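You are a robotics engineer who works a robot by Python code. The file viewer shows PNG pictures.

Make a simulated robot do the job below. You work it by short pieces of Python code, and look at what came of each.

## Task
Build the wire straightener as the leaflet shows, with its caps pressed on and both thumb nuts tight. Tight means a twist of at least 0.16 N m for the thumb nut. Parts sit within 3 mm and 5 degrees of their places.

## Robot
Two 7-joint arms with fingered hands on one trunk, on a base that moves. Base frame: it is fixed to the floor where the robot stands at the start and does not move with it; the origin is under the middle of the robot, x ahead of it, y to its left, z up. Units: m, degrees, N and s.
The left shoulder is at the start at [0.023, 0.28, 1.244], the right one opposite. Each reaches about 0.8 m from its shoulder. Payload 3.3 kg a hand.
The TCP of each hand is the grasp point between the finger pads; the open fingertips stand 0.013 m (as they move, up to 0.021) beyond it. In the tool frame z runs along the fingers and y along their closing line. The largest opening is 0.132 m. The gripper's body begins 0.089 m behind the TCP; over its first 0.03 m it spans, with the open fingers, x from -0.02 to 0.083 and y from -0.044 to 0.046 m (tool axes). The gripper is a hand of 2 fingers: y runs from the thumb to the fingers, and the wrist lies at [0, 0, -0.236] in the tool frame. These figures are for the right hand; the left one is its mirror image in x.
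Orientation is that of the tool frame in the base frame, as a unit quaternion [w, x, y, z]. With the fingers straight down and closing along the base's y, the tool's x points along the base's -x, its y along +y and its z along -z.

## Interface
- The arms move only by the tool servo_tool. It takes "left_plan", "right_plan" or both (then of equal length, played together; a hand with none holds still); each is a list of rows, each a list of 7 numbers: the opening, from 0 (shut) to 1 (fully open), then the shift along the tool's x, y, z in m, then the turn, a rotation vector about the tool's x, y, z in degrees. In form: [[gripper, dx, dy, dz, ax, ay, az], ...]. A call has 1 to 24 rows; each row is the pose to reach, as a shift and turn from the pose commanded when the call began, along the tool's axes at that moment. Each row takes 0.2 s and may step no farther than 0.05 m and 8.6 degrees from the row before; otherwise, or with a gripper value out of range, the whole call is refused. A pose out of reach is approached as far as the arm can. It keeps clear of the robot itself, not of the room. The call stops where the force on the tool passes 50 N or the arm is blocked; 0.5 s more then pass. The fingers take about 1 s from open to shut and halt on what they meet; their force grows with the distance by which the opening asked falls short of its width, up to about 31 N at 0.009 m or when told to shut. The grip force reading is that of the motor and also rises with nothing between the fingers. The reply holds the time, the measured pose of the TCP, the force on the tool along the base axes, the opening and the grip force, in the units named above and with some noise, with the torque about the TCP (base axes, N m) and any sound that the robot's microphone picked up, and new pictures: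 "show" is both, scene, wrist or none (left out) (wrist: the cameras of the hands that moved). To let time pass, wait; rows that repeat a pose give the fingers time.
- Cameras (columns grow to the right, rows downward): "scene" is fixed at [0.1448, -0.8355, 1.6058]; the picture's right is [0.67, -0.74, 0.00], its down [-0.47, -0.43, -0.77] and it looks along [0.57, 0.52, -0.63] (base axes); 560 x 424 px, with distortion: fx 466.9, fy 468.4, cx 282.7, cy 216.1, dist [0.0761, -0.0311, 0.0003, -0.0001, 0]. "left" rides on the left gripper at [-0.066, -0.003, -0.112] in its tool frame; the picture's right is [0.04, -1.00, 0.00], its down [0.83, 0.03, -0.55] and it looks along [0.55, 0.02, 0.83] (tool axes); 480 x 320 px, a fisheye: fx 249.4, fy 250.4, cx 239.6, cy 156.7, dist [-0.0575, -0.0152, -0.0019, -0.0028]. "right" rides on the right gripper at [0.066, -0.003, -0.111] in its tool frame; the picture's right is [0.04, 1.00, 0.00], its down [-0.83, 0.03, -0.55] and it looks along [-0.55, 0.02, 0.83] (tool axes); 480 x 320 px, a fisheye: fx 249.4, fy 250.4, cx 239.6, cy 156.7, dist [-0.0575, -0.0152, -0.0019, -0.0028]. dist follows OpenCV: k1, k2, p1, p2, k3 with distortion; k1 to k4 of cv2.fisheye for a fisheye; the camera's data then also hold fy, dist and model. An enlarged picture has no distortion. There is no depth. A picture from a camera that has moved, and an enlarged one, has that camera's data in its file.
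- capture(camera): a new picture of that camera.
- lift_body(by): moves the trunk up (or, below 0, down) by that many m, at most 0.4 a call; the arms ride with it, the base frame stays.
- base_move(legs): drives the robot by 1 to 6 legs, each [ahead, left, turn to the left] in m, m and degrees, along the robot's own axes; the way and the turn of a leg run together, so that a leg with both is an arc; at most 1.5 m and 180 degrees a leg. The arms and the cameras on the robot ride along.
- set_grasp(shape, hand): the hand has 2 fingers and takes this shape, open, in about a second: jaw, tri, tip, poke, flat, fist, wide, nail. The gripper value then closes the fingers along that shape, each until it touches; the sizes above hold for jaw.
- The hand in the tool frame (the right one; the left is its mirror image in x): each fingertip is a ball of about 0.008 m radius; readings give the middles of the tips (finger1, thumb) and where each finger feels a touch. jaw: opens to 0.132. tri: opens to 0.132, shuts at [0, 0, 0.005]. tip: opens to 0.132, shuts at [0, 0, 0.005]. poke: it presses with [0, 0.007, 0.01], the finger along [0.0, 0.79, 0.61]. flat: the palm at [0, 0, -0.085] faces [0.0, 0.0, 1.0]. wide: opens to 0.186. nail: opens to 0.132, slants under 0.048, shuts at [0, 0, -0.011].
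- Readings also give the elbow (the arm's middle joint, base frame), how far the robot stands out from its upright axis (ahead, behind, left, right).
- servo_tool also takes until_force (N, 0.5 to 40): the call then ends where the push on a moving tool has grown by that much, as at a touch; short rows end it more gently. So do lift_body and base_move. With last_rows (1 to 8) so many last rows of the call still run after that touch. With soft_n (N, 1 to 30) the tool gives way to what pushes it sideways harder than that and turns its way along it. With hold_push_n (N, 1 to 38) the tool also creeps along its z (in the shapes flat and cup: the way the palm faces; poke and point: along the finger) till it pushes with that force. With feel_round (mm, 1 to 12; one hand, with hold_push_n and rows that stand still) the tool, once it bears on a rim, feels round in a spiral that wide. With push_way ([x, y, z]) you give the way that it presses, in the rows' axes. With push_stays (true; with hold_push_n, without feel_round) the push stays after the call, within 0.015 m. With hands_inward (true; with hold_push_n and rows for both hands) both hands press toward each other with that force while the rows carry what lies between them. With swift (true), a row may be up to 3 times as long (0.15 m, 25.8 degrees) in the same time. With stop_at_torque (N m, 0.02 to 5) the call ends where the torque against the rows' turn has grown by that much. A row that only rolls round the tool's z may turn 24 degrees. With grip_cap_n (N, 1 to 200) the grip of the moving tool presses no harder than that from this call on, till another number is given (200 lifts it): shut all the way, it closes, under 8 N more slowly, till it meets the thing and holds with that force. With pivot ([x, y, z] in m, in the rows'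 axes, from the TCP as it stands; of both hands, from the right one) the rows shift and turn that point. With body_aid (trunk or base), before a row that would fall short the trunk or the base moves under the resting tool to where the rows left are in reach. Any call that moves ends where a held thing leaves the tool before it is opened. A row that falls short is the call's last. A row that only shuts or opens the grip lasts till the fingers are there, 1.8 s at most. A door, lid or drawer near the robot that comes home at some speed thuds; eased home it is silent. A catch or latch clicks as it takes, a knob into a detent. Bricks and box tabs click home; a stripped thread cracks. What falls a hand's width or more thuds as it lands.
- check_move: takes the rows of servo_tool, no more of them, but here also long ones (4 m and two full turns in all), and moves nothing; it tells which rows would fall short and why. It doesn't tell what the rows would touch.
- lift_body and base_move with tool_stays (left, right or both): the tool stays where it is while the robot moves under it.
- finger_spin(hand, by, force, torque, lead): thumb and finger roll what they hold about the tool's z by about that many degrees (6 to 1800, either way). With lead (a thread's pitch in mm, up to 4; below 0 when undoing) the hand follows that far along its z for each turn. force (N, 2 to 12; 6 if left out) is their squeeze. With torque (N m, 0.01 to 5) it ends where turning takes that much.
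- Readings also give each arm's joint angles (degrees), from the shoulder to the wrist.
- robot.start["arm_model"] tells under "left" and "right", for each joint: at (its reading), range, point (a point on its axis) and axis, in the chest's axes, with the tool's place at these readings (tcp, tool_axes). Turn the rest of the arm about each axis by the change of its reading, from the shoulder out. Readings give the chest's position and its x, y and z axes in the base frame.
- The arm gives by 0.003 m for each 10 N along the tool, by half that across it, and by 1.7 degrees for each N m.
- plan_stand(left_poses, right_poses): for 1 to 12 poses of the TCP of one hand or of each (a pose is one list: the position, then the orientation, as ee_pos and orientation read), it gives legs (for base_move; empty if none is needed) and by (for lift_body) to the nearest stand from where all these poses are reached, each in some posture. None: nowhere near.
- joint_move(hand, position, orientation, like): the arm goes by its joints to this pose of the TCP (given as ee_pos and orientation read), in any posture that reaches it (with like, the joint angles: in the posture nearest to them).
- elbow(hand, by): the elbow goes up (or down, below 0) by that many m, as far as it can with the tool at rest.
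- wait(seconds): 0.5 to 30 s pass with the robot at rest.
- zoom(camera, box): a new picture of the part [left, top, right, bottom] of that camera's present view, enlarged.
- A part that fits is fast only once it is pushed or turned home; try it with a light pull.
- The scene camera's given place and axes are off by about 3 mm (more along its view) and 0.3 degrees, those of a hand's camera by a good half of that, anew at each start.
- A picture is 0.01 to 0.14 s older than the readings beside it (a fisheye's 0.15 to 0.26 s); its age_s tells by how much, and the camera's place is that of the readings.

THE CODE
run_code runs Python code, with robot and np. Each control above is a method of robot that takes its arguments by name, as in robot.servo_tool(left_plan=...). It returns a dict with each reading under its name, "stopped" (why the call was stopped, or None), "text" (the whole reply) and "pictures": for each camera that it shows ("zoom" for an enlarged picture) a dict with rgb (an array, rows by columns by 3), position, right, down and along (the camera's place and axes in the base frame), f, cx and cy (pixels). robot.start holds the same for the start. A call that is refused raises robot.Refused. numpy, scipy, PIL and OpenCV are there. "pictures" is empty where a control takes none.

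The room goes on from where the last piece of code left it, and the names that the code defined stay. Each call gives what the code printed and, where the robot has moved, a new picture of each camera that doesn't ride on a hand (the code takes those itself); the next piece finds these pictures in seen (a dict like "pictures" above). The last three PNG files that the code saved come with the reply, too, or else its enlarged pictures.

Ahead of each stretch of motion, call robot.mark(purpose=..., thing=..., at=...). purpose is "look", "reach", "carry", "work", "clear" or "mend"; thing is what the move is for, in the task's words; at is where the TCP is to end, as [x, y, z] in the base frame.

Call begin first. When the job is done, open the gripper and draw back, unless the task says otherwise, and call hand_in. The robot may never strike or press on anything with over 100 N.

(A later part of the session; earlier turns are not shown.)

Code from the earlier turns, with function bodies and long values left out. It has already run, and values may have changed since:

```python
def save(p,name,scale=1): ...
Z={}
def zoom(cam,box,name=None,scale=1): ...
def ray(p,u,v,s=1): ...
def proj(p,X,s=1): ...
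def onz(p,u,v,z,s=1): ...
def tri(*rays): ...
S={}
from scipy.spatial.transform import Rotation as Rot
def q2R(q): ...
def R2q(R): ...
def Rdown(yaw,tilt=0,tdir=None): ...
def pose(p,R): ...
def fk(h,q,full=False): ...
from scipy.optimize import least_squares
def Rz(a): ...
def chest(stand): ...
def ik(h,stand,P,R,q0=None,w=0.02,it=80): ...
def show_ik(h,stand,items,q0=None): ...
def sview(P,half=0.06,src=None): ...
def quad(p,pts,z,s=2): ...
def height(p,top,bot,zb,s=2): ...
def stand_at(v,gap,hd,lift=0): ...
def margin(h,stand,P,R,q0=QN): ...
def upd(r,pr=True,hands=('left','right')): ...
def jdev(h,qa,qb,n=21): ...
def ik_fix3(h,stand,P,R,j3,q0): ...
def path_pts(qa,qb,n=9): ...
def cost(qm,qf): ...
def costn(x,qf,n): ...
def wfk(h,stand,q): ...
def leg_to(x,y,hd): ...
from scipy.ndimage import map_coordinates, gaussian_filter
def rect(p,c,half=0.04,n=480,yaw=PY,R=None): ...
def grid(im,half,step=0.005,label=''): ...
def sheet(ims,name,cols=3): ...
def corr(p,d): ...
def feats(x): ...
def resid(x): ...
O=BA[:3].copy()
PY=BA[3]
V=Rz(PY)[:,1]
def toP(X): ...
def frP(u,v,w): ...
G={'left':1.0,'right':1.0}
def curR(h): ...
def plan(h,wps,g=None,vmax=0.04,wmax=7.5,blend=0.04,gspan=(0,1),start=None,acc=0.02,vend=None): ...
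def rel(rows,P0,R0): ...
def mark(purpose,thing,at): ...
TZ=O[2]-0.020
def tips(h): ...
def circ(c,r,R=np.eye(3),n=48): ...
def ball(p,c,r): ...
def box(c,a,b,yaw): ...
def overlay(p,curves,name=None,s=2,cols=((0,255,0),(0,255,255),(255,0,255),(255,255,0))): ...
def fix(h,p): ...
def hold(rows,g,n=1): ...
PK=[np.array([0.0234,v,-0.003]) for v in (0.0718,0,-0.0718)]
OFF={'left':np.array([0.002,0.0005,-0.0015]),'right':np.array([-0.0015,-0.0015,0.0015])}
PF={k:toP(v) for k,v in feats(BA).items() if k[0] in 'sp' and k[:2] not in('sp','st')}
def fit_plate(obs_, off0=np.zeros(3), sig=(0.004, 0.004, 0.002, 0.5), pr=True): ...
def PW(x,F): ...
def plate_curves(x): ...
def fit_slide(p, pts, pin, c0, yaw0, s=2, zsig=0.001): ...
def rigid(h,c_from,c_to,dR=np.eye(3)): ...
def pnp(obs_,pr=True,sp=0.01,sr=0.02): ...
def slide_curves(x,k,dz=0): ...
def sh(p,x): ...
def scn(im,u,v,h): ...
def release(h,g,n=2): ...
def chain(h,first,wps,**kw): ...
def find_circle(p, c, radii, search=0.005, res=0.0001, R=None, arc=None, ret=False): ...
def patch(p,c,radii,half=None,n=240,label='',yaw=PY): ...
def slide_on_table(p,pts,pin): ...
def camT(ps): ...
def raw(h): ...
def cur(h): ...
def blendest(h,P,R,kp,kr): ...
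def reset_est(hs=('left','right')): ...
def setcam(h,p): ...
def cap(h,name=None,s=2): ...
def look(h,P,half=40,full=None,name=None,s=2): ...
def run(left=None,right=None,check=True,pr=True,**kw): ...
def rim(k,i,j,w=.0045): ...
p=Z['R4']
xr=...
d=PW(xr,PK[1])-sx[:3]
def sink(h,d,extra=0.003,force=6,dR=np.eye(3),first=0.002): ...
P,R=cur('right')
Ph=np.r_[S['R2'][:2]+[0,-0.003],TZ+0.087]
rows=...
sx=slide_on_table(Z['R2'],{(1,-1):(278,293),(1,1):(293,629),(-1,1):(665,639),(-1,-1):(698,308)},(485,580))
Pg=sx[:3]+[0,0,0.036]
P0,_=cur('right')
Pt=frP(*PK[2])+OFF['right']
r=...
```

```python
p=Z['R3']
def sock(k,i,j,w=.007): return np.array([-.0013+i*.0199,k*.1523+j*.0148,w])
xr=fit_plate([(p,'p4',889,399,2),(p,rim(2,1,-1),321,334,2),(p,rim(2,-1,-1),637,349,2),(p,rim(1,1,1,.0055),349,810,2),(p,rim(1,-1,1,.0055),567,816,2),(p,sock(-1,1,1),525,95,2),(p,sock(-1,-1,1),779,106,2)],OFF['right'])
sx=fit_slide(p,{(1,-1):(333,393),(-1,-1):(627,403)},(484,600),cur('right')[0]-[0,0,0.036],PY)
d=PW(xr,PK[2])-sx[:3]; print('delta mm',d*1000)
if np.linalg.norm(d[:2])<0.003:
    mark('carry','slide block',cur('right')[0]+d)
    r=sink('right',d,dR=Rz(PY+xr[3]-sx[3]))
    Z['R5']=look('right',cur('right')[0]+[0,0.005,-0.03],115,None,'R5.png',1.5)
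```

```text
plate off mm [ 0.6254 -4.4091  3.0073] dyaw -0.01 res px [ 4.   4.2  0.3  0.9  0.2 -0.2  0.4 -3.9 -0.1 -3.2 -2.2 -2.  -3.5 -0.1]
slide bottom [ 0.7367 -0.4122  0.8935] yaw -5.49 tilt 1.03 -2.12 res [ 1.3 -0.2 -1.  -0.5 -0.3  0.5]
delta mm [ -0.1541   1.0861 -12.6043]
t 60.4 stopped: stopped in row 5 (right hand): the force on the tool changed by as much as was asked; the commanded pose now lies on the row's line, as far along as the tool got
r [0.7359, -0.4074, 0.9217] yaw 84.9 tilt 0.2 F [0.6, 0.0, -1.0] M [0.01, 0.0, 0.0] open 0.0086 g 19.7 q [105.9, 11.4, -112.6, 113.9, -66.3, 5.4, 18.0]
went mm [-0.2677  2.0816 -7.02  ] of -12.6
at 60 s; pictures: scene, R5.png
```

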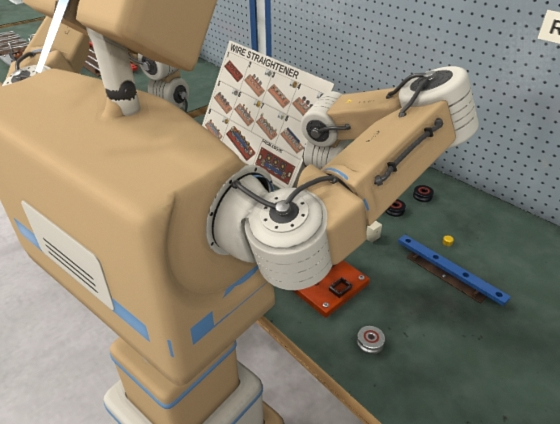

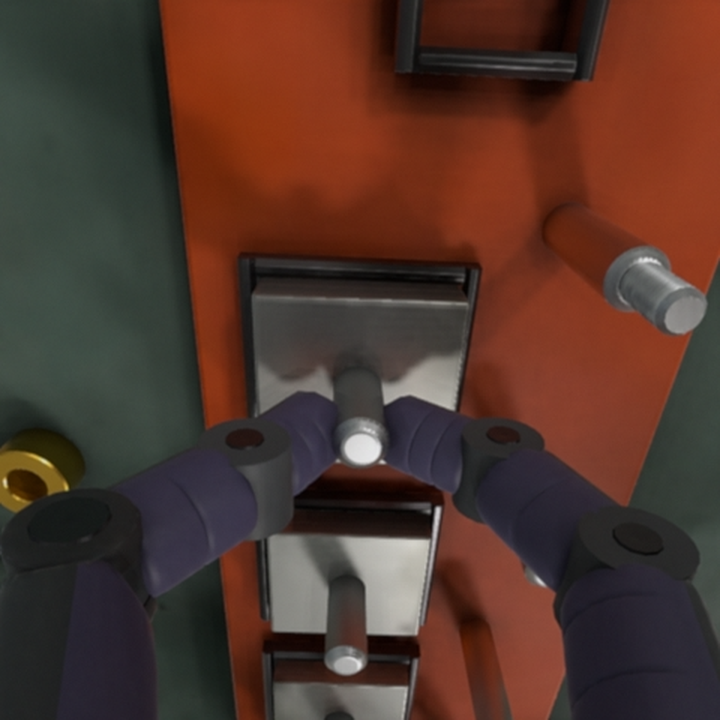

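```python
p=Z['R5']; k=4/3
xr=fit_plate([(p,'p4',683,313,1.5),(p,rim(2,1,-1),238,257,1.5),(p,rim(2,-1,-1),482,268,1.5),(p,rim(1,1,1,.0055),259,619,1.5),(p,rim(1,-1,1,.0055),426,624,1.5),(p,sock(-1,1,1),395,72,1.5),(p,sock(-1,-1,1),592,81,1.5)],xr[:3])
sx=fit_slide(p,{(1,-1):(251,294),(-1,-1):(471,303)},(362,448),cur('right')[0]-[0,0,0.036],PY,s=1.5,zsig=0.003)
d=PW(xr,PK[2])-sx[:3]; print('delta mm',d*1000)
Z['Lx']=look('left',frP(*PK[2]),25,None,'Lx.png',1.5)
```

```text
plate off mm [ 0.32   -2.1676  1.6479] dyaw 0.05 res px [ 2.3  2.6 -0.7  0.4 -0.2  0.5  0.6 -2.6  0.2 -2.3 -1.2 -1.4 -1.5 -0. ]
slide bottom [ 0.7362 -0.4098  0.887 ] yaw -5.53 tilt 2.36 -1.45 res [ 0.7 -0.2 -0.4 -0.4 -0.2  0.5]
delta mm [ 0.151   0.9078 -7.4704]
at 60 s; pictures: Lx.png
```

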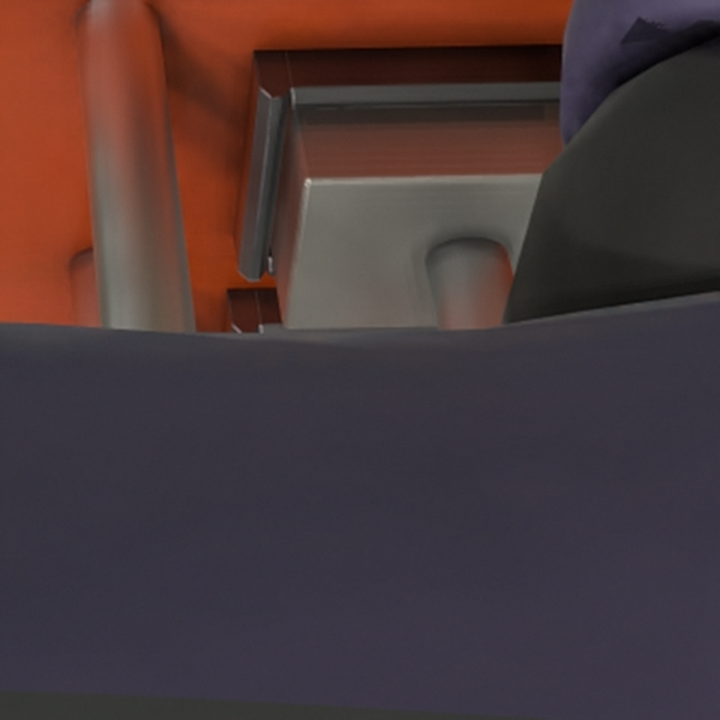

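```python
Z['R6']=look('right',cur('right')[0]+[0,-0.002,-0.025],62,None,'R6.png')
```

```text
at 60 s; pictures: R6.png
```

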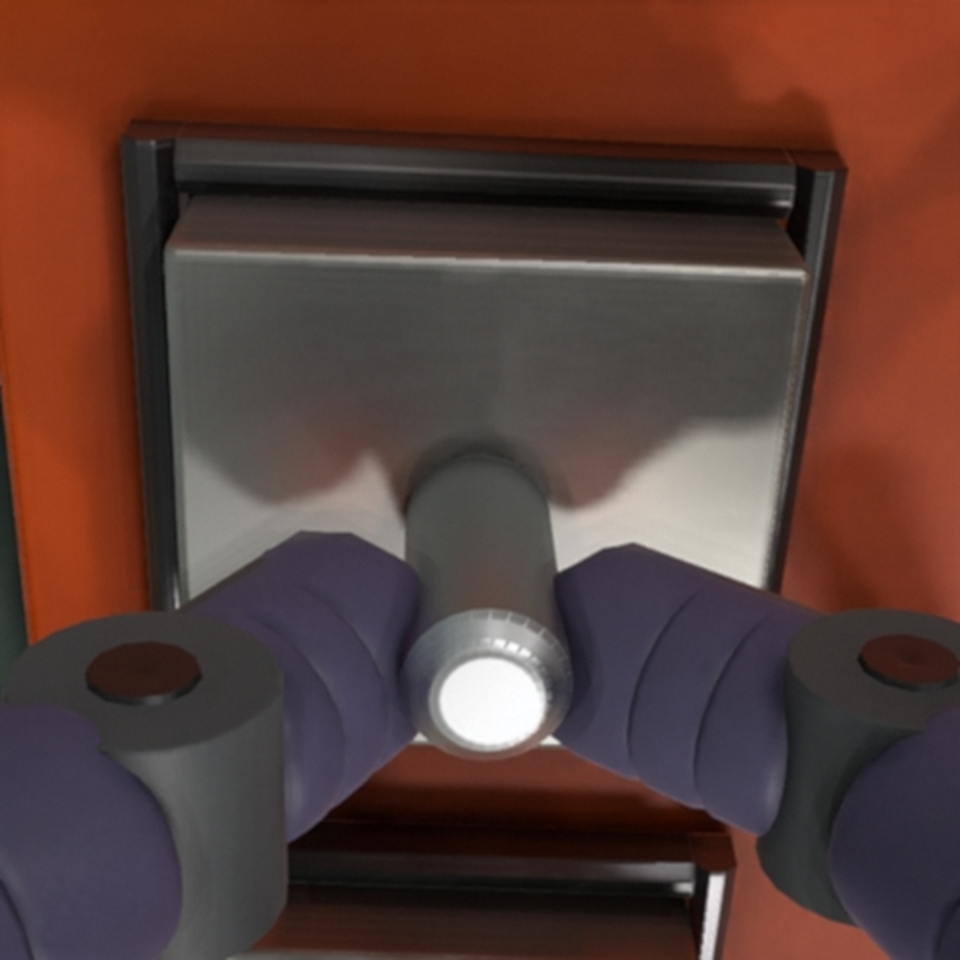

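```python
d=V*0.0013+np.array([0,0,-0.006])
mark('mend','slide block',cur('right')[0]+d)
r=sink('right',d,first=0.0,force=7)
Z['R6']=look('right',cur('right')[0]+[0,-0.002,-0.025],62,None,'R6.png',1.5)
```

```text
t 62.1 stopped: stopped in row 4 (right hand): the force on the tool changed by as much as was asked; the commanded pose now lies on the row's line, as far along as the tool got
r [0.7378, -0.4069, 0.9176] yaw 84.9 tilt 0.2 F [1.5, 1.0, 0.4] M [-0.01, -0.01, -0.01] open 0.0088 g 20.1 q [105.1, 11.0, -113.0, 113.2, -66.2, 4.8, 17.6]
went mm [ 1.9  0.5 -4.1] of -6.0
at 62 s; pictures: scene, R6.png
```

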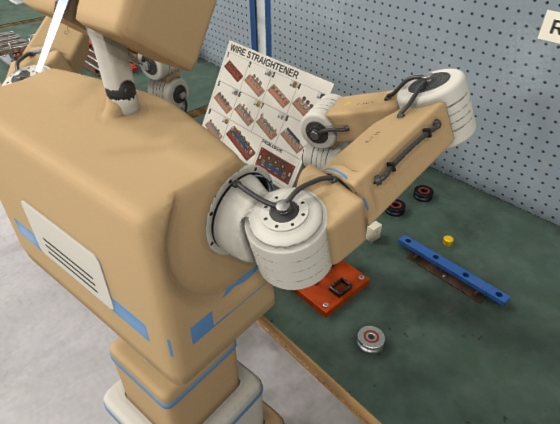

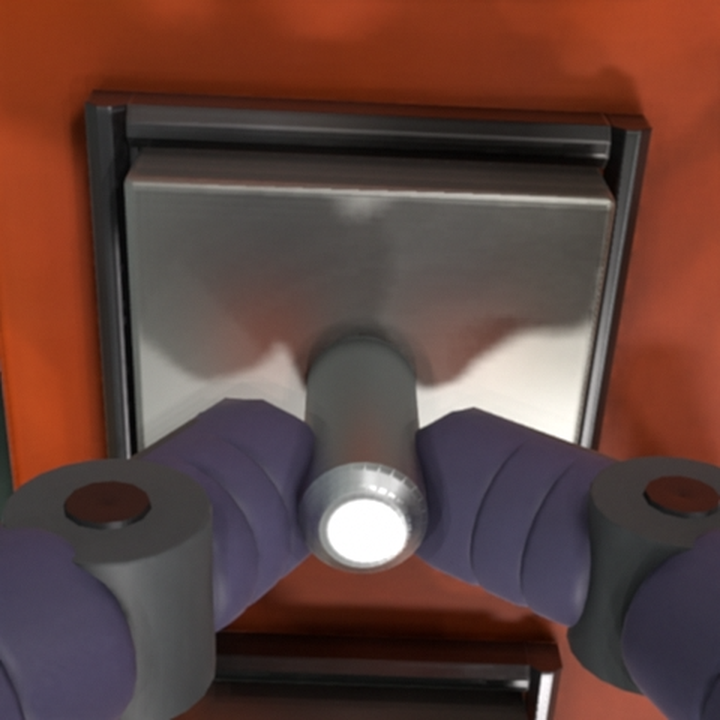

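```python
P,R=cur('right'); Ph=np.r_[S['sp4'][:2]+OFF['right'][:2],TZ+0.06]
mark('clear','slide block',P+[0,0,0.05])
rows=chain('right',release('right',0.24),[(P+[0,0,0.05],None),(Ph+[0,0,0.04],Rdown(90+PY)),(Ph,None)],g=0.34,gspan=(0.4,0.9),blend=0.04,vmax=0.03)
r=run(right=rows)
f=cap('right','wr.png',1.5)
p=Z['R2']=look('right',np.r_[Ph[:2],TZ+0.018],45,f)
c=find_circle(p,np.r_[Ph[:2],TZ+0.018],[0.0058,0.0113]); print(c)
sheet([grid(rect(p,c,0.02,600,PY),0.02,step=0.001)],'m.png')
```

```text
t 65.1 stopped: None
r [0.8455, -0.3685, 0.9199] yaw 84.8 tilt 0.1 F [-0.2, -0.5, 0.9] M [0.0, 0.01, 0.01] open 0.0454 g 0.0 q [103.5, -1.3, -118.0, 74.7, -65.6, 19.3, -5.8]
[ 0.8454 -0.3703  0.8789]
at 65 s; pictures: scene, wr.png, m.png
```

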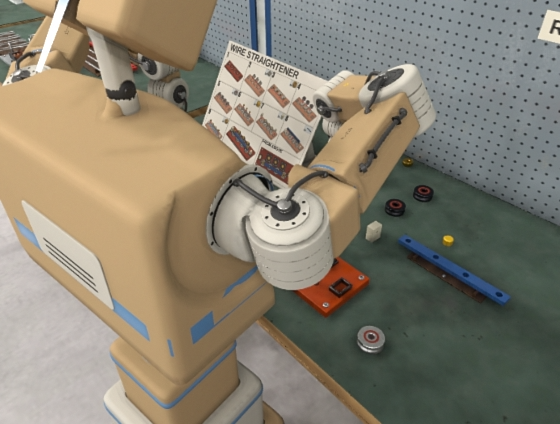

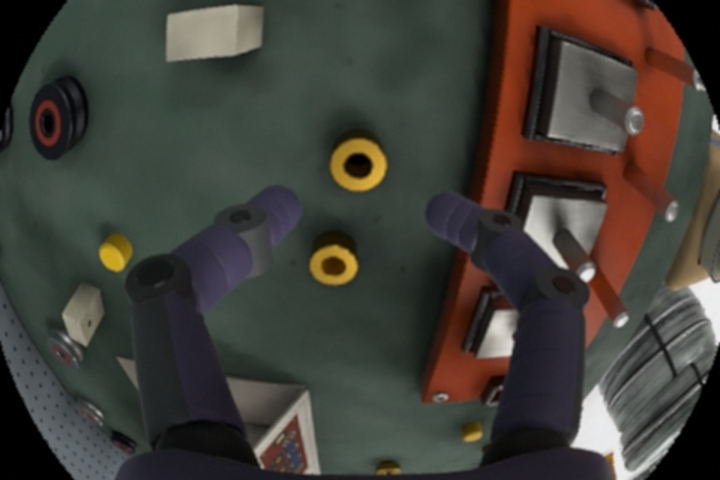

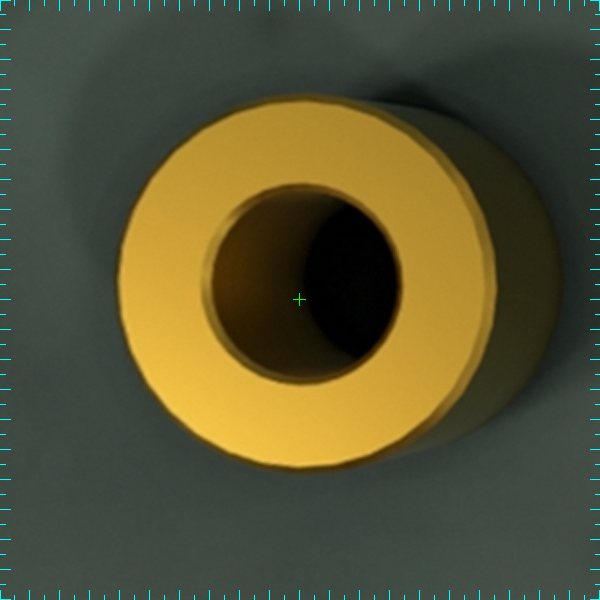

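```python
Z['B1']=setcam('right',zoom('right',[25,215,125,315])); save(Z['B1'],'B1.png',2)
RSP=[0.00665,0.01215]
c=find_circle(p,np.r_[Ph[:2],TZ+0.018],RSP); print(c)
Z['Rp']=look('right',frP(0,-0.05,0.02),90,f,'Rp.png',1.5)
```

```text
[ 0.8464 -0.3705  0.8789]
at 65 s; pictures: B1.png, Rp.png
```

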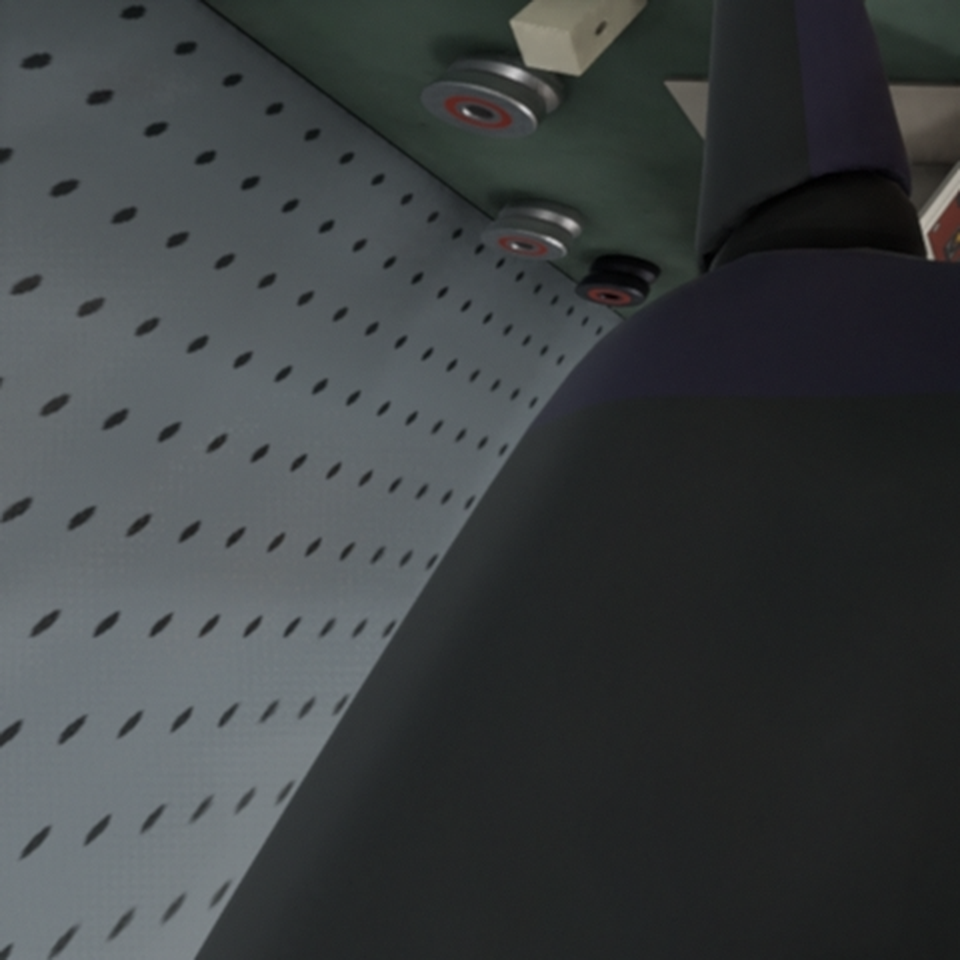

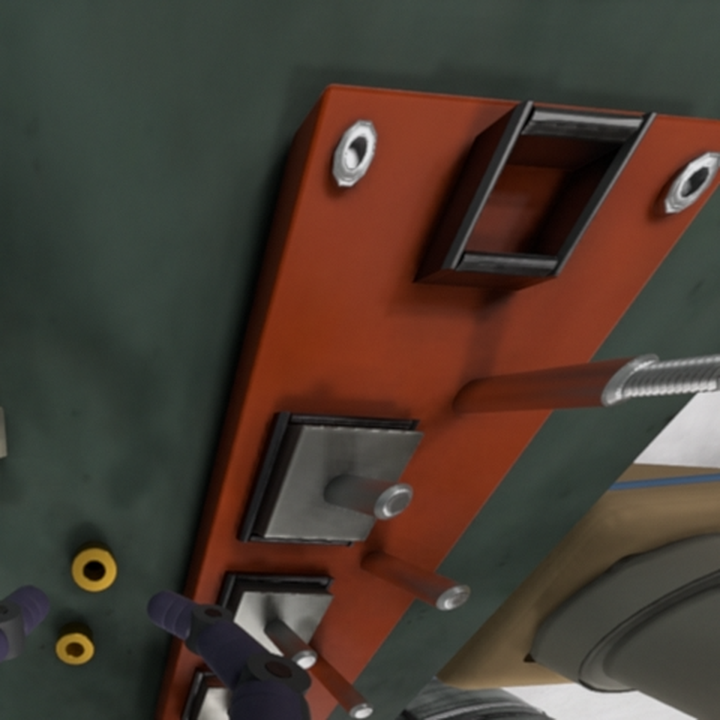

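```python
for n,uv in (('st2',(478,112)),('st3',(521,245)),('blk3',(610,296))): print(n,onz(Z['B1'],*uv,TZ+0.0215,2),S.get(n))
TAB={'right':0.8635,'left':0.8600}
def grab(h,Pg,R=None,cap_n=15,minw=0.005,**kw):
    r=run(**{h:hold(hold(plan(h,[(Pg,R)],vmax=0.02,acc=0.01),G[h],1),0.0,2)},grip_cap_n=cap_n,**kw)
    assert r[h+'_opening']>minw,'nothing held'
    return r
Pg=np.r_[c[:2],TAB['right']+0.0155]
mark('reach','spacer',Pg)
r=grab('right',Pg,cap_n=12)
def in_hand(h,ztop,radii,half=45,search=0.004,c0=None):
    P,R=cur(h); c0=np.r_[P[:2],ztop] if c0 is None else c0
    p=look(h,c0,half); c=find_circle(p,c0,radii,search); return p,c,R.T@(c-P)
p,c,t0=in_hand('right',TAB['right']+0.015,RSP); print('in tool mm',t0*1000); a=patch(p,c,RSP,n=360)
P0,_=cur('right'); Pt=frP(*PF['p4'])+OFF['right']
mark('carry','spacer',np.r_[Pt[:2],0.897])
r=run(right=plan('right',[(P0+[0,0,0.105],None),(np.r_[Pt[:2],0.99],Rdown(90+PY)),(np.r_[Pt[:2],0.9655],None)],vmax=0.035,blend=0.05))
P,R=cur('right'); p,c,t1=in_hand('right',(P+R@t0)[2],RSP); print('in tool mm',t1*1000)
sheet([a,patch(p,c,RSP,n=360)],'m.png')
f=cap('right','wr.png',2)
```

```text
st2 [ 1.1728 -0.2015  0.8824] [ 1.1693 -0.1978  0.8799]
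st3 [ 1.2597 -0.0435  0.8824] [ 1.2533 -0.0407  0.8799]
blk3 [1.2535 0.053  0.8824] None
t 68.1 stopped: None
r [0.8453, -0.3724, 0.8781] yaw 84.8 tilt 0.0 F [0.0, 0.1, 0.8] M [0.0, -0.01, 0.01] open 0.0222 g 11.3 q [98.1, -1.8, -120.4, 72.1, -62.5, 15.8, -6.9]
in tool mm [-3.611   1.1361  0.2291]
t 70.5 stopped: None
r [0.6813, -0.443, 0.965] yaw 84.2 tilt 0.2 F [0.3, 0.2, -1.1] M [0.01, 0.0, 0.0] open 0.0211 g 11.7 q [111.4, 19.0, -105.7, 133.6, -70.3, 8.1, 31.0]
in tool mm [-3.8045  1.1721  0.2294]
at 71 s; pictures: scene, m.png, wr.png
```

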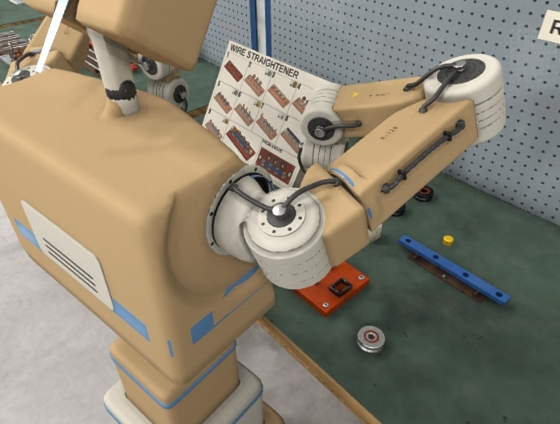

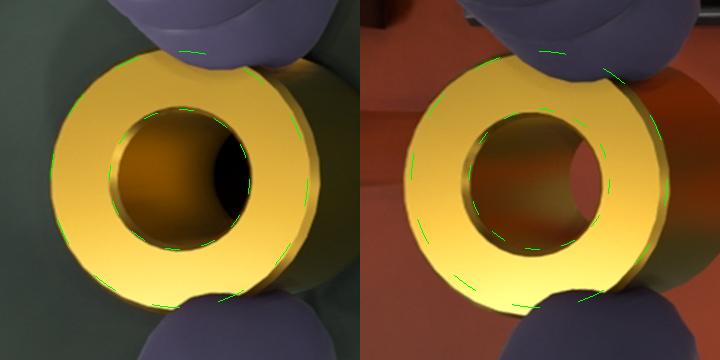

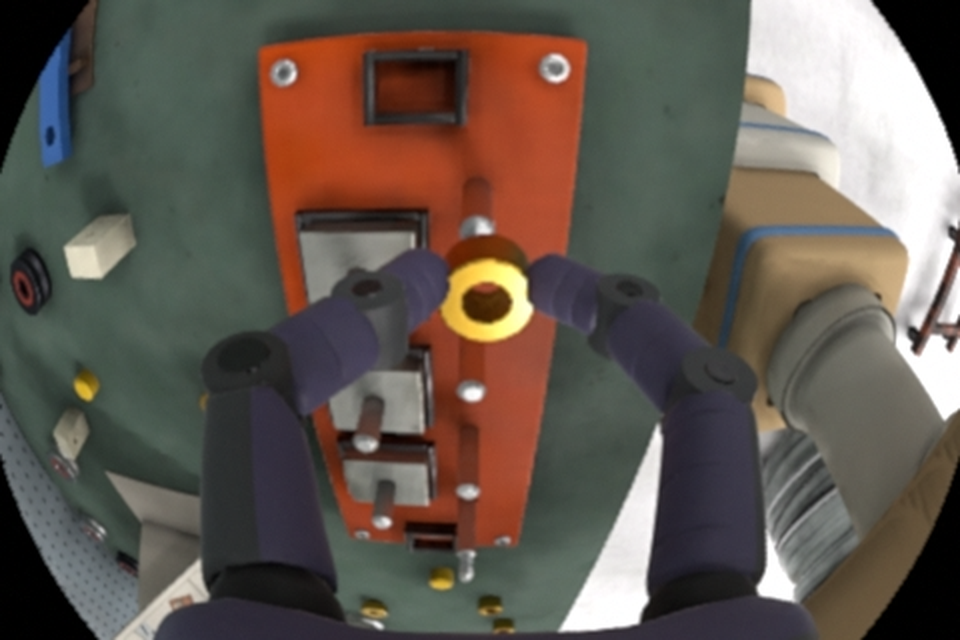

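```python
def edge_fit(p,curves,x0,sig,win=(10,6,4,3,2),pr=True):
    im=gaussian_filter(p['rgb'].astype(float),(0.8,0.8,0)); x=np.array(x0,float); sig=np.array(sig,float)
    for w in win:
        cs=curves(x); uv=[proj(p,c) for c in cs]
        tg=np.vstack([np.gradient(a,axis=0) for a in uv]); uv=np.vstack(uv); nr=np.stack([tg[:,1],-tg[:,0]],1); nr/=np.linalg.norm(nr,axis=1)[:,None]
        ss=np.arange(-w-1,w+1.01,0.25); pts=uv[:,None]+ss[None,:,None]*nr[:,None]
        pr_=np.stack([map_coordinates(im[...,k],[pts[...,1],pts[...,0]],order=1,mode='nearest') for k in range(3)],-1)
        g=np.linalg.norm(pr_[:,8:]-pr_[:,:-8],axis=2); s2=ss[4:-4]
        j=(g*np.exp(-0.5*(s2/(w*1.2))**2)).argmax(1); gm=g[np.arange(len(j)),j]; wt=np.clip(gm/25,0,1)*(gm>6); tgt=uv+s2[j][:,None]*nr
        def f(y): return np.r_[wt*((proj(p,np.vstack(curves(y)))-tgt)*nr).sum(1)/0.7,(y-x0)/sig*2]
        r=least_squares(f,x,x_scale=sig,loss='soft_l1'); x=r.x
    if pr: print('edge fit med res %.2f px'%(np.median(np.abs(r.fun[:-len(x)]))*0.7))
    return x
def arc(c,r,R,a0,a1,n=None):
    a=np.radians(np.linspace(a0,a1,n or max(6,int(abs(a1-a0)/5)))); return np.array(c)+r*(np.cos(a)[:,None]*R[:,0]+np.sin(a)[:,None]*R[:,1])
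def frame_to_cam(p,c):
    d=p['position']-c; return Rz(np.degrees(np.arctan2(d[1],d[0])))
def ring_curves(p,c0,top,bot,H,fing=True):
    F=frame_to_cam(p,c0)
    def cv(x):
        R=Rot.from_rotvec([x[3],x[4],0],degrees=True).as_matrix()@F; c=x[:3]; out=[]
        for r,full in top:
            out+=[arc(c,r,R,0,355)] if full else [arc(c,r,R,-50,50),arc(c,r,R,115,245)]
        for r,a0,a1 in bot: out+=[arc(c-R[:,2]*H,r,R,a0,a1)]
        return out
    return cv
def axis(x): return Rot.from_rotvec([x[3],x[4],0],degrees=True).apply([0,0,1.])
# calibrate on the picture of the spacer lying on the bench
pt=Z['R2']; c0=np.array([0.8464,-0.3705,0.8785]); F=frame_to_cam(pt,c0)
cv=lambda x:[arc(np.r_[x[:2],0.8785],x[2],F,-80,80),arc(np.r_[x[:2],0.8785],x[2],F,110,250),arc(np.r_[x[:2],0.8785],x[3],F,0,355),arc(np.r_[x[:2],0.8785-x[4]],0.0125,F,-40,40),arc(np.r_[x[:2],0.8785-x[4]],x[5],F,140,220)]
x=edge_fit(pt,cv,[0.8464,-0.3705,0.0122,0.0066,0.0145,0.0063],[.001,.001,.0003,.0003,.002,.0003],win=(4,3,2)); print(x*1000)
a=overlay(pt,cv(x),s=1.3)
p=look('right',c+[0,-0.002,-0.004],45); Z['H']=p
cv=ring_curves(p,c,[(x[2],False),(x[3],True)],[(0.0125,-40,40),(x[5],150,210)],x[4])
y=edge_fit(p,cv,np.r_[c+[0,-0.001,0.002],0,0],[.003,.003,.003,8,8],win=(14,10,6,4,3,2)); print(y,'bottom',y[:3]-axis(y)*0.015, cur('right')[0])
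sheet([a,overlay(p,cv(y),s=1.3)],'m.png')
```

```text
edge fit med res 0.13 px
[ 846.4512 -370.3225   12.1969    6.723    15.8692    6.5829]
edge fit med res 0.24 px
[ 0.6811 -0.4389  0.967  -1.6039  0.0801] bottom [ 0.6811 -0.4393  0.952 ] [ 0.6823 -0.4423  0.9652]
at 71 s; pictures: m.png
```

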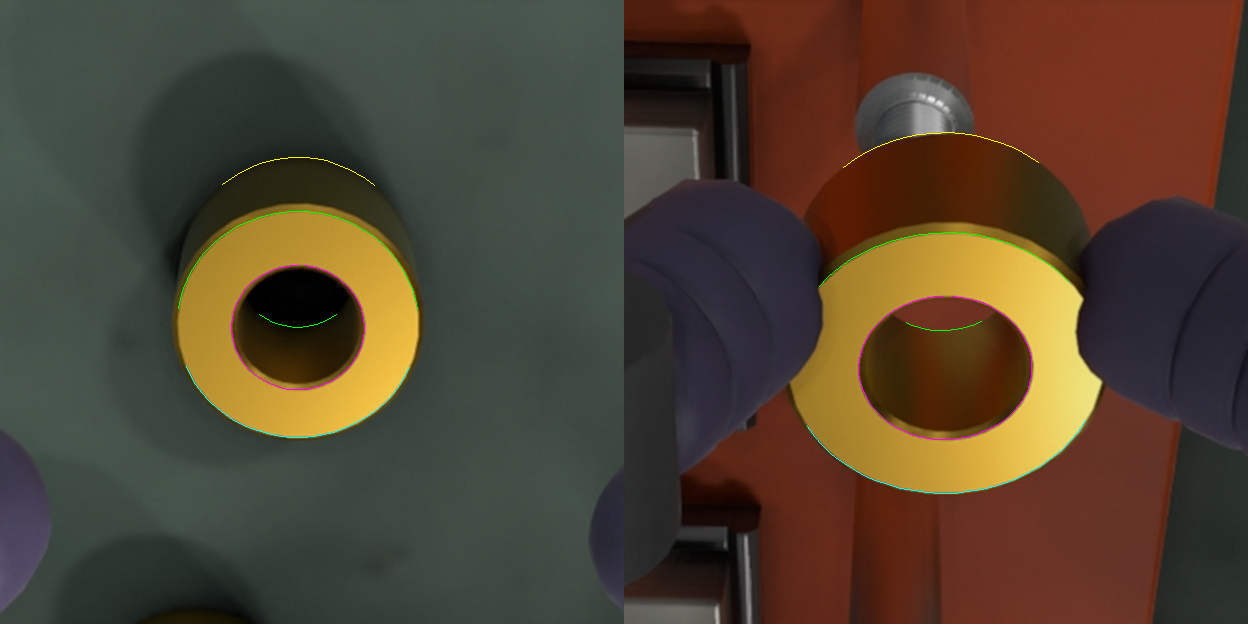

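```python
SPD=dict(top=[(x[2],False),(x[3],True)],bot=[(0.0125,-40,40),(x[5],150,210)],H=x[4])
RAD={'s':[0.0028,0.0055],'pi':[0.0036],'po':[0.0032],'k':[0.0036]}
def kind(n): return 's' if n[0]=='s' else 'k' if n[0]=='k' else 'po' if n in('p1','p4') else 'pi'
for i in range(3): PF['k%d'%(i+1)]=PK[i]+[0,0,0.0462]
LOG=[]
def auto_obs(h,names,x,full=None,search=0.004,name='m.png',extra=[]):
    full=full or cap(h); ob=[];ims=list(extra)
    for n in names:
        c0=PW(x,n); dist=np.linalg.norm(c0-full['position'])
        p=look(h,c0,int(np.clip(0.016/dist*250,20,40)),full)
        c=find_circle(p,c0,RAD[kind(n)],search); u,v=proj(p,c)[0]
        ob.append((p,n,u,v,1)); ims.append(patch(p,c,RAD[kind(n)],0.009,200,n))
    if name: sheet(ims,name,cols=7)
    return ob
def nrm_obs(ob,f0=1500):
    # same angular weight for all enlargements
    return [(p,n,(u+.5)*k-.5,(v+.5)*k-.5,k) for p,n,u,v,s in ob for k in [f0/p['f']]]
ob=auto_obs('right',['sBR','sFR','p3','p2','p1','k2','k1'],np.r_[OFF['right'],0])
xr=fit_plate(nrm_obs(ob[:5]),OFF['right']); d=pnp(nrm_obs(ob[:5]))
print('p4',PW(xr,'p4'))
```

```text
plate off mm [ 0.1005 -1.3456  0.9539] dyaw 0.25 res px [ 0.   1.   1.8 -0.3 -2.3 -1.4 -1.6 -0.3  1.9  1.1]
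cam corr mm [ 0.393   1.3793 -0.8452] deg [ 0.0217  0.3479 -0.1616] sd [1.2706 0.3564 0.4175 0.1046 0.3485 0.1029] res [-0.8  0.6  1.8  0.5 -1.4 -1.5 -1.5 -0.5  1.9  0.8]
p4 [ 0.6835 -0.4392  0.9419]
at 71 s; pictures: m.png
```

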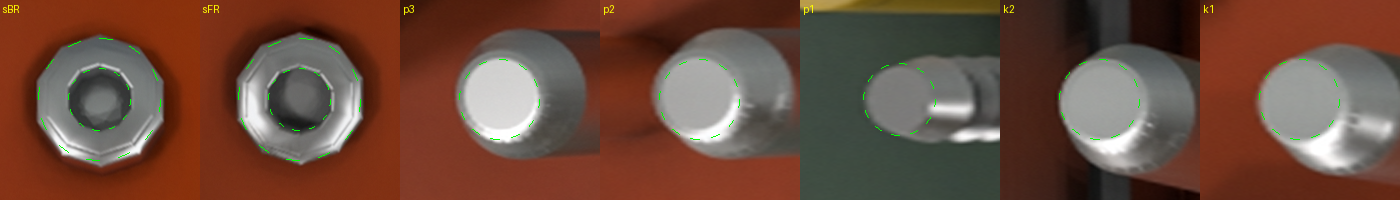

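```python
def toPx(x,X): return Rz(-PY-x[3])@(np.array(X)-O-x[:3])
for p,n,u,v,s in ob[5:]: print(n,(toPx(xr,onz(p,u,v,PW(xr,n)[2]))-PF[n])*1000)
LOG.append(('right',ob))
bot=y[:3]-axis(y)*0.016; tip=PW(xr,'p4'); floor=PW(xr,[0,0,-0.002])[2]
d=np.r_[tip[:2]-bot[:2],floor-bot[2]]; print(d*1000)
def thread_on(h,d,force=4,extra=0.003,first=0.004,**kw):
    P,R=cur(h)
    r=run(**{h:plan(h,[(P+[d[0],d[1],-first],R),(P+[d[0],d[1],d[2]-extra],R)],vmax=0.005,acc=0.005,blend=0.001)},until_force=force,**kw)
    print('went mm',(cur(h)[0]-P)*1000,'of',round(d[2]*1000,1)); return r
mark('carry','spacer',cur('right')[0]+d)
r=thread_on('right',d)
look('right',cur('right')[0],70,None,'o.png',1.3);
```

```text
k2 [0.0322 0.8016 0.    ]
k1 [ 0.5689 -0.1358  0.    ]
[  2.4662   0.0909 -71.2208]
t 73.2 stopped: stopped in row 11 (right hand): the force on the tool changed by as much as was asked; the commanded pose now lies on the row's line, as far along as the tool got
r [0.685, -0.4428, 0.9226] yaw 84.3 tilt 0.2 F [-0.4, -2.9, -1.1] M [-0.04, -0.02, -0.03] open 0.0211 g 12.1 q [104.4, 17.7, -109.9, 130.5, -69.6, -0.2, 28.1]
went mm [  2.7137  -0.5157 -42.6   ] of -71.2
at 73 s; pictures: scene, o.png
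```

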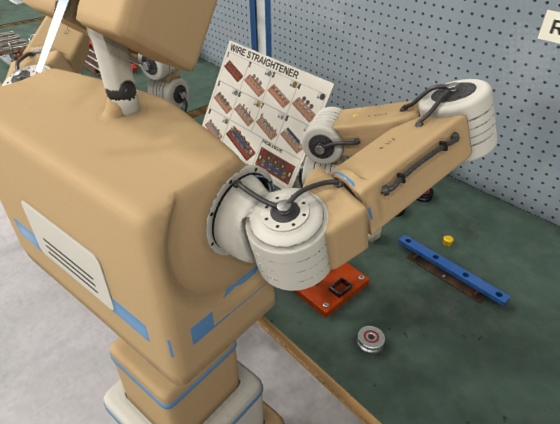

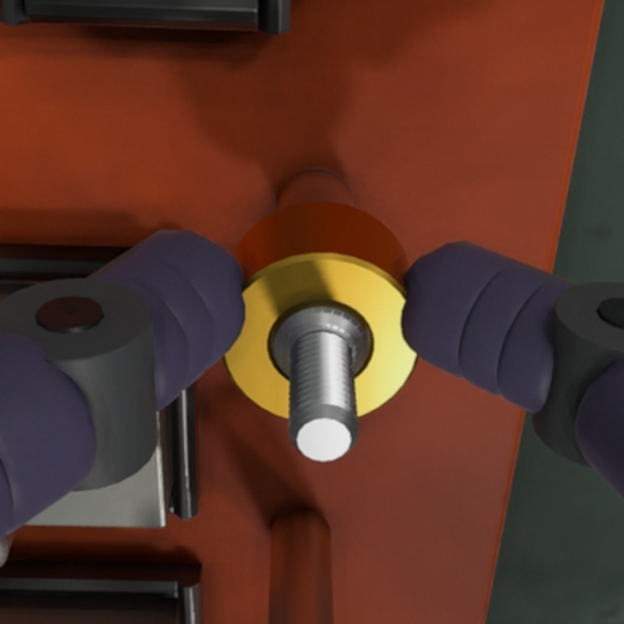

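```python
d=np.array([0,-0.001,-0.0286])
mark('carry','spacer',cur('right')[0]+d)
r=thread_on('right',d,force=8,first=0.003)
```

```text
t 75.5 stopped: stopped in row 8 (right hand): the force on the tool changed by as much as was asked; the commanded pose now lies on the row's line, as far along as the tool got
r [0.6844, -0.444, 0.8944] yaw 84.3 tilt 0.2 F [-0.2, -2.7, 1.2] M [0.03, 0.0, 0.01] open 0.0218 g 12.1 q [100.0, 17.0, -112.5, 128.0, -68.9, -5.1, 25.9]
went mm [ -0.6  -1.2 -28.2] of -28.6
at 75 s; pictures: scene
```

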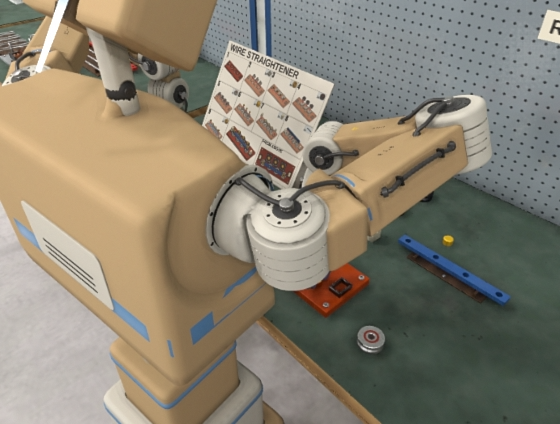

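```python
def leave_to(h,Pn,Rn,gopen,gnext,zup,thing,nextthing,zmid=None,**kw):
    P,R=cur(h); zmid=zup if zmid is None else zmid
    mark('clear',thing,np.r_[P[:2],zup])
    rows=chain(h,release(h,gopen),[(np.r_[P[:2],zup],None),(np.r_[Pn[:2],zmid],Rn),(Pn,None)],g=gnext,gspan=(0.35,0.8),blend=0.035,vmax=0.035)
    # split where the hand has come up, so that the marks fit
    k=next(i for i,r_ in enumerate(rows) if np.linalg.norm(r_[1][:2]-P[:2])>0.004 or i==len(rows)-1)
    mark('reach',nextthing,Pn)
    return run(**{h:rows},**kw)
def fit_ring(h,ztop,D,c0=None,half=45,search=0.007,sig=(.003,.003,.003,8,8),rad=None):
    P,R=cur(h); c0=np.r_[P[:2],ztop] if c0 is None else c0
    p=look(h,c0,half); c=find_circle(p,c0,rad or [t[0] for t in D['top']],search)
    cv=ring_curves(p,c,D['top'],D['bot'],D['H']); y=edge_fit(p,cv,np.r_[c,0,0],sig,win=(8,6,4,3,2),pr=False)
    print('top',y[:3],'tilt %.1f %.1f'%tuple(y[3:]),'in tool mm',R.T@(y[:3]-P)*1000)
    return y,overlay(p,cv(y),s=1)
Pn=np.r_[S['sp3'][:2]+[0.002,-0.003],TAB['right']+0.023]
r=leave_to('right',Pn,Rdown(90+PY),0.27,0.36,0.985,'spacer','spacer',zmid=0.96)
y,a=fit_ring('right',TAB['right']+0.016,SPD,sig=(.003,.003,.003,.5,.5)); sheet([a],'m.png')
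```

```text
CHECK: right hand would fall short: row 14, 15 (row 14: the arm would meet the robot's body; short by 0.028 m and 0.0 degrees; the last pose is in reach with the trunk moved by -0.05 m; with body_aid the robot looks for a place from which the rows are in reach)
right fingertips at the last pose, as now bent (base frame): [[0.846, -0.31, 0.882], [0.88, -0.313, 0.882]]
Traceback (most recent call last):
  File "code59", line 17, in <module>
    r=leave_to('right',Pn,Rdown(90+PY),0.27,0.36,0.985,'spacer','spacer',zmid=0.96)
  File "code59", line 9, in leave_to
    return run(**{h:rows},**kw)
  File "code44", line 37, in run
    if check!='warn': raise RuntimeError('out of reach')
                      ^^^^^^^^^^^^^^^^^^^^^^^^^^^^^^^^^^
RuntimeError: out of reach
at 75 s; pictures: scene
```

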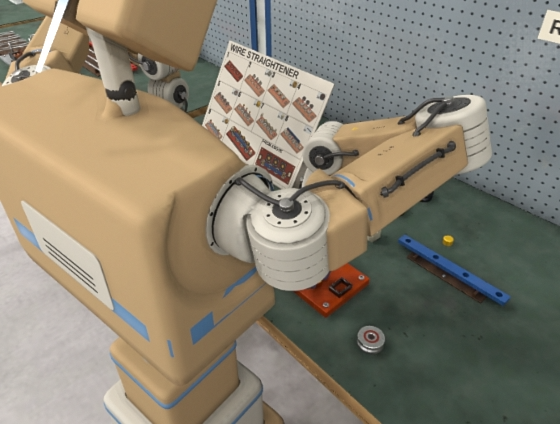

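```python
Rt=Rdown(90+PY,12); print(Rt[:,2])
Pn=np.r_[S['sp3'][:2]+[0.002,-0.003],TAB['right']+0.023]
r=leave_to('right',Pn,Rt,0.27,0.36,0.985,'spacer','spacer',zmid=0.96)
y,a=fit_ring('right',TAB['right']+0.016,SPD,sig=(.003,.003,.003,.5,.5)); sheet([a],'m.png')
```

```text
[ 0.0195  0.207  -0.9781]
t 79.6 stopped: None
r [0.8629, -0.3112, 0.8872] yaw 84.7 tilt 11.8 F [-0.5, -0.9, 0.4] M [0.04, 0.01, 0.02] open 0.0479 g 0.1 q [96.2, -1.9, -117.4, 67.2, -54.1, 17.5, -8.3]
top [ 0.8614 -0.3157  0.8795] tilt 0.3 -0.4 in tool mm [5.3083 1.104  6.4522]
at 80 s; pictures: scene, m.png
```

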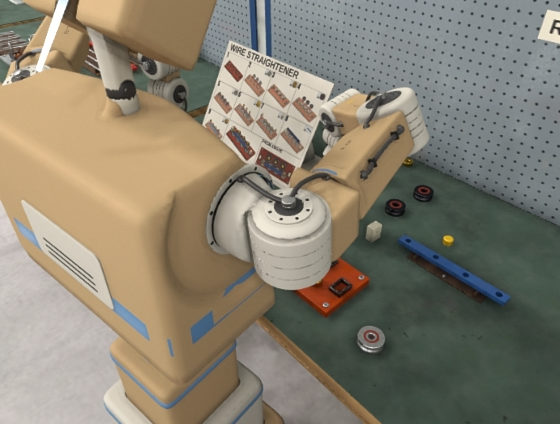

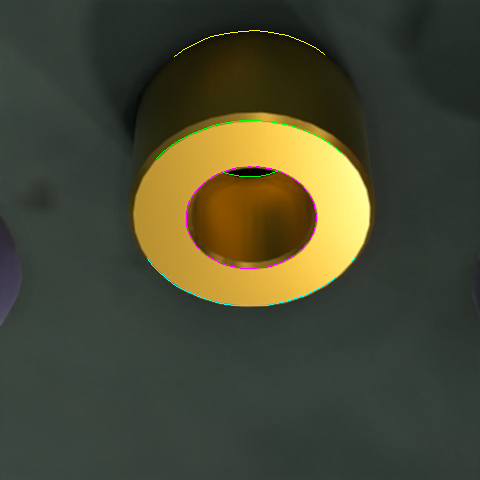

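```python
def grip_pose(h,top,below,R=None):
    R=cur(h)[1] if R is None else R
    return np.array(top)-[0,0,below]-R@np.array([0,0,0.005])
def carry_over(h,Pt,R,zup,thing,at,via=None,**kw):
    P0,_=cur(h); mark('carry',thing,at)
    wps=[(np.r_[P0[:2],zup],None)]+(via or [])+[(np.r_[Pt[:2],max(zup,Pt[2]+0.015)],R),(Pt,None)]
    return run(**{h:plan(h,wps,vmax=0.035,blend=0.04)},**kw)
def measure(h,D,tloc,names,fitn=None,half=45):
    P,R=cur(h); y,a=fit_ring(h,None,D,c0=P+R@tloc,half=half,search=0.005)
    ob=auto_obs(h,names,np.r_[OFF[h],0],name='m2.png'); LOG.append((h,ob))
    x=fit_plate(nrm_obs(ob),OFF[h]); sheet([a],'m.png')
    return y,x
Pg=grip_pose('right',y[:3],0.0055); mark('reach','spacer',Pg)
r=grab('right',Pg,cap_n=12)
P,R=cur('right'); tl=R.T@(y[:3]-P)+[0,0,-0.001]
OFF['right']=np.array([0.0004,-0.002,0.0012])
Pt=frP(*PF['p3'])+OFF['right']+[0,0,0.008+0.016]-Rt@tl
r=carry_over('right',Pt,Rt,0.975,'spacer',Pt-[0,0,0.052])
y,xr=measure('right',SPD,tl,['p4','p2','p1','sFL','k1'])
bot=y[:3]-axis(y)*0.016; print('to tip mm',(PW(xr,'p3')-bot)*1000)
```

```text
t 82.2 stopped: None
r [0.8606, -0.3166, 0.8787] yaw 84.7 tilt 11.9 F [0.3, -0.4, 0.2] M [0.02, 0.0, 0.02] open 0.0217 g 12.1 q [95.3, -0.9, -117.6, 68.5, -53.4, 16.1, -8.3]
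t 84.6 stopped: None
r [0.6887, -0.3692, 0.9454] yaw 84.5 tilt 11.8 F [-0.2, 0.3, -0.3] M [0.0, -0.01, -0.03] open 0.0217 g 11.8 q [106.2, 15.8, -106.7, 128.8, -60.9, -2.0, 28.9]
top [ 0.6881 -0.3676  0.9469] tilt -0.8 -0.2 in tool mm [-1.5517  1.1767 -0.5156]
plate off mm [-0.1074 -2.1126  1.3845] dyaw -0.12 res px [ 0.5 -0.1 -3.7  0.5  0.4  0.4  0.8 -1.4  1.9  0.4]
to tip mm [ 1.3411 -0.4888 -5.9263]
at 85 s; pictures: scene, m2.png, m.png
```

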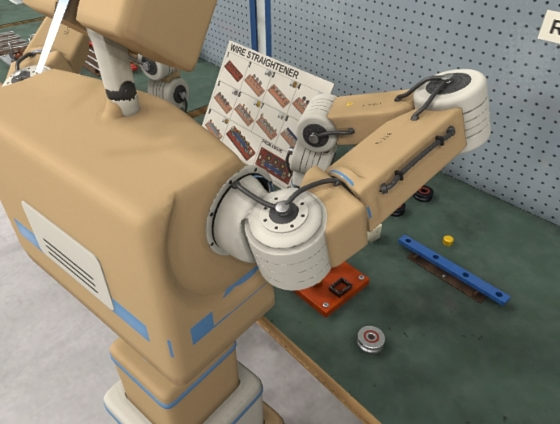

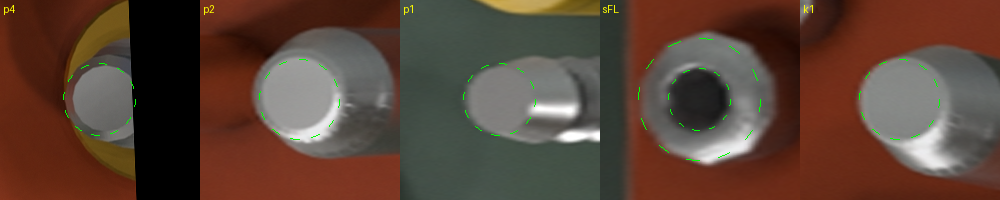

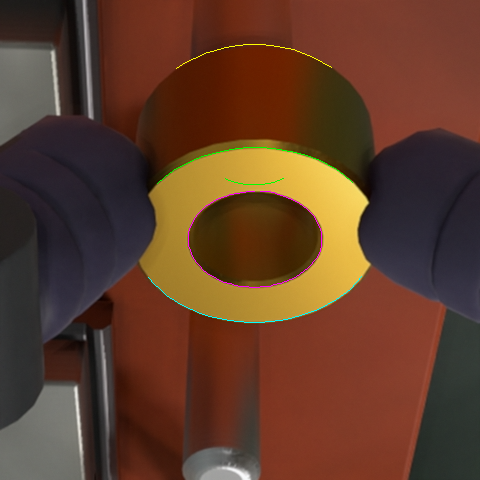

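```python
d=np.r_[(PW(xr,'p3')-bot)[:2],PW(xr,[0,0,-0.002])[2]-bot[2]]
mark('carry','spacer',cur('right')[0]+d)
r=thread_on('right',d,force=7,first=0.003)
look('right',cur('right')[0],70,None,'o.png',1);
```

```text
t 88.0 stopped: stopped in row 12 (right hand): the force on the tool changed by as much as was asked; the commanded pose now lies on the row's line, as far along as the tool got
r [0.6905, -0.3703, 0.895] yaw 84.5 tilt 11.8 F [0.9, -2.7, 2.4] M [-0.01, -0.02, -0.01] open 0.0223 g 12.6 q [98.2, 14.8, -111.3, 124.4, -59.1, -9.9, 23.3]
went mm [  1.3625  -1.157  -51.1106] of -50.7
at 88 s; pictures: scene, o.png
```

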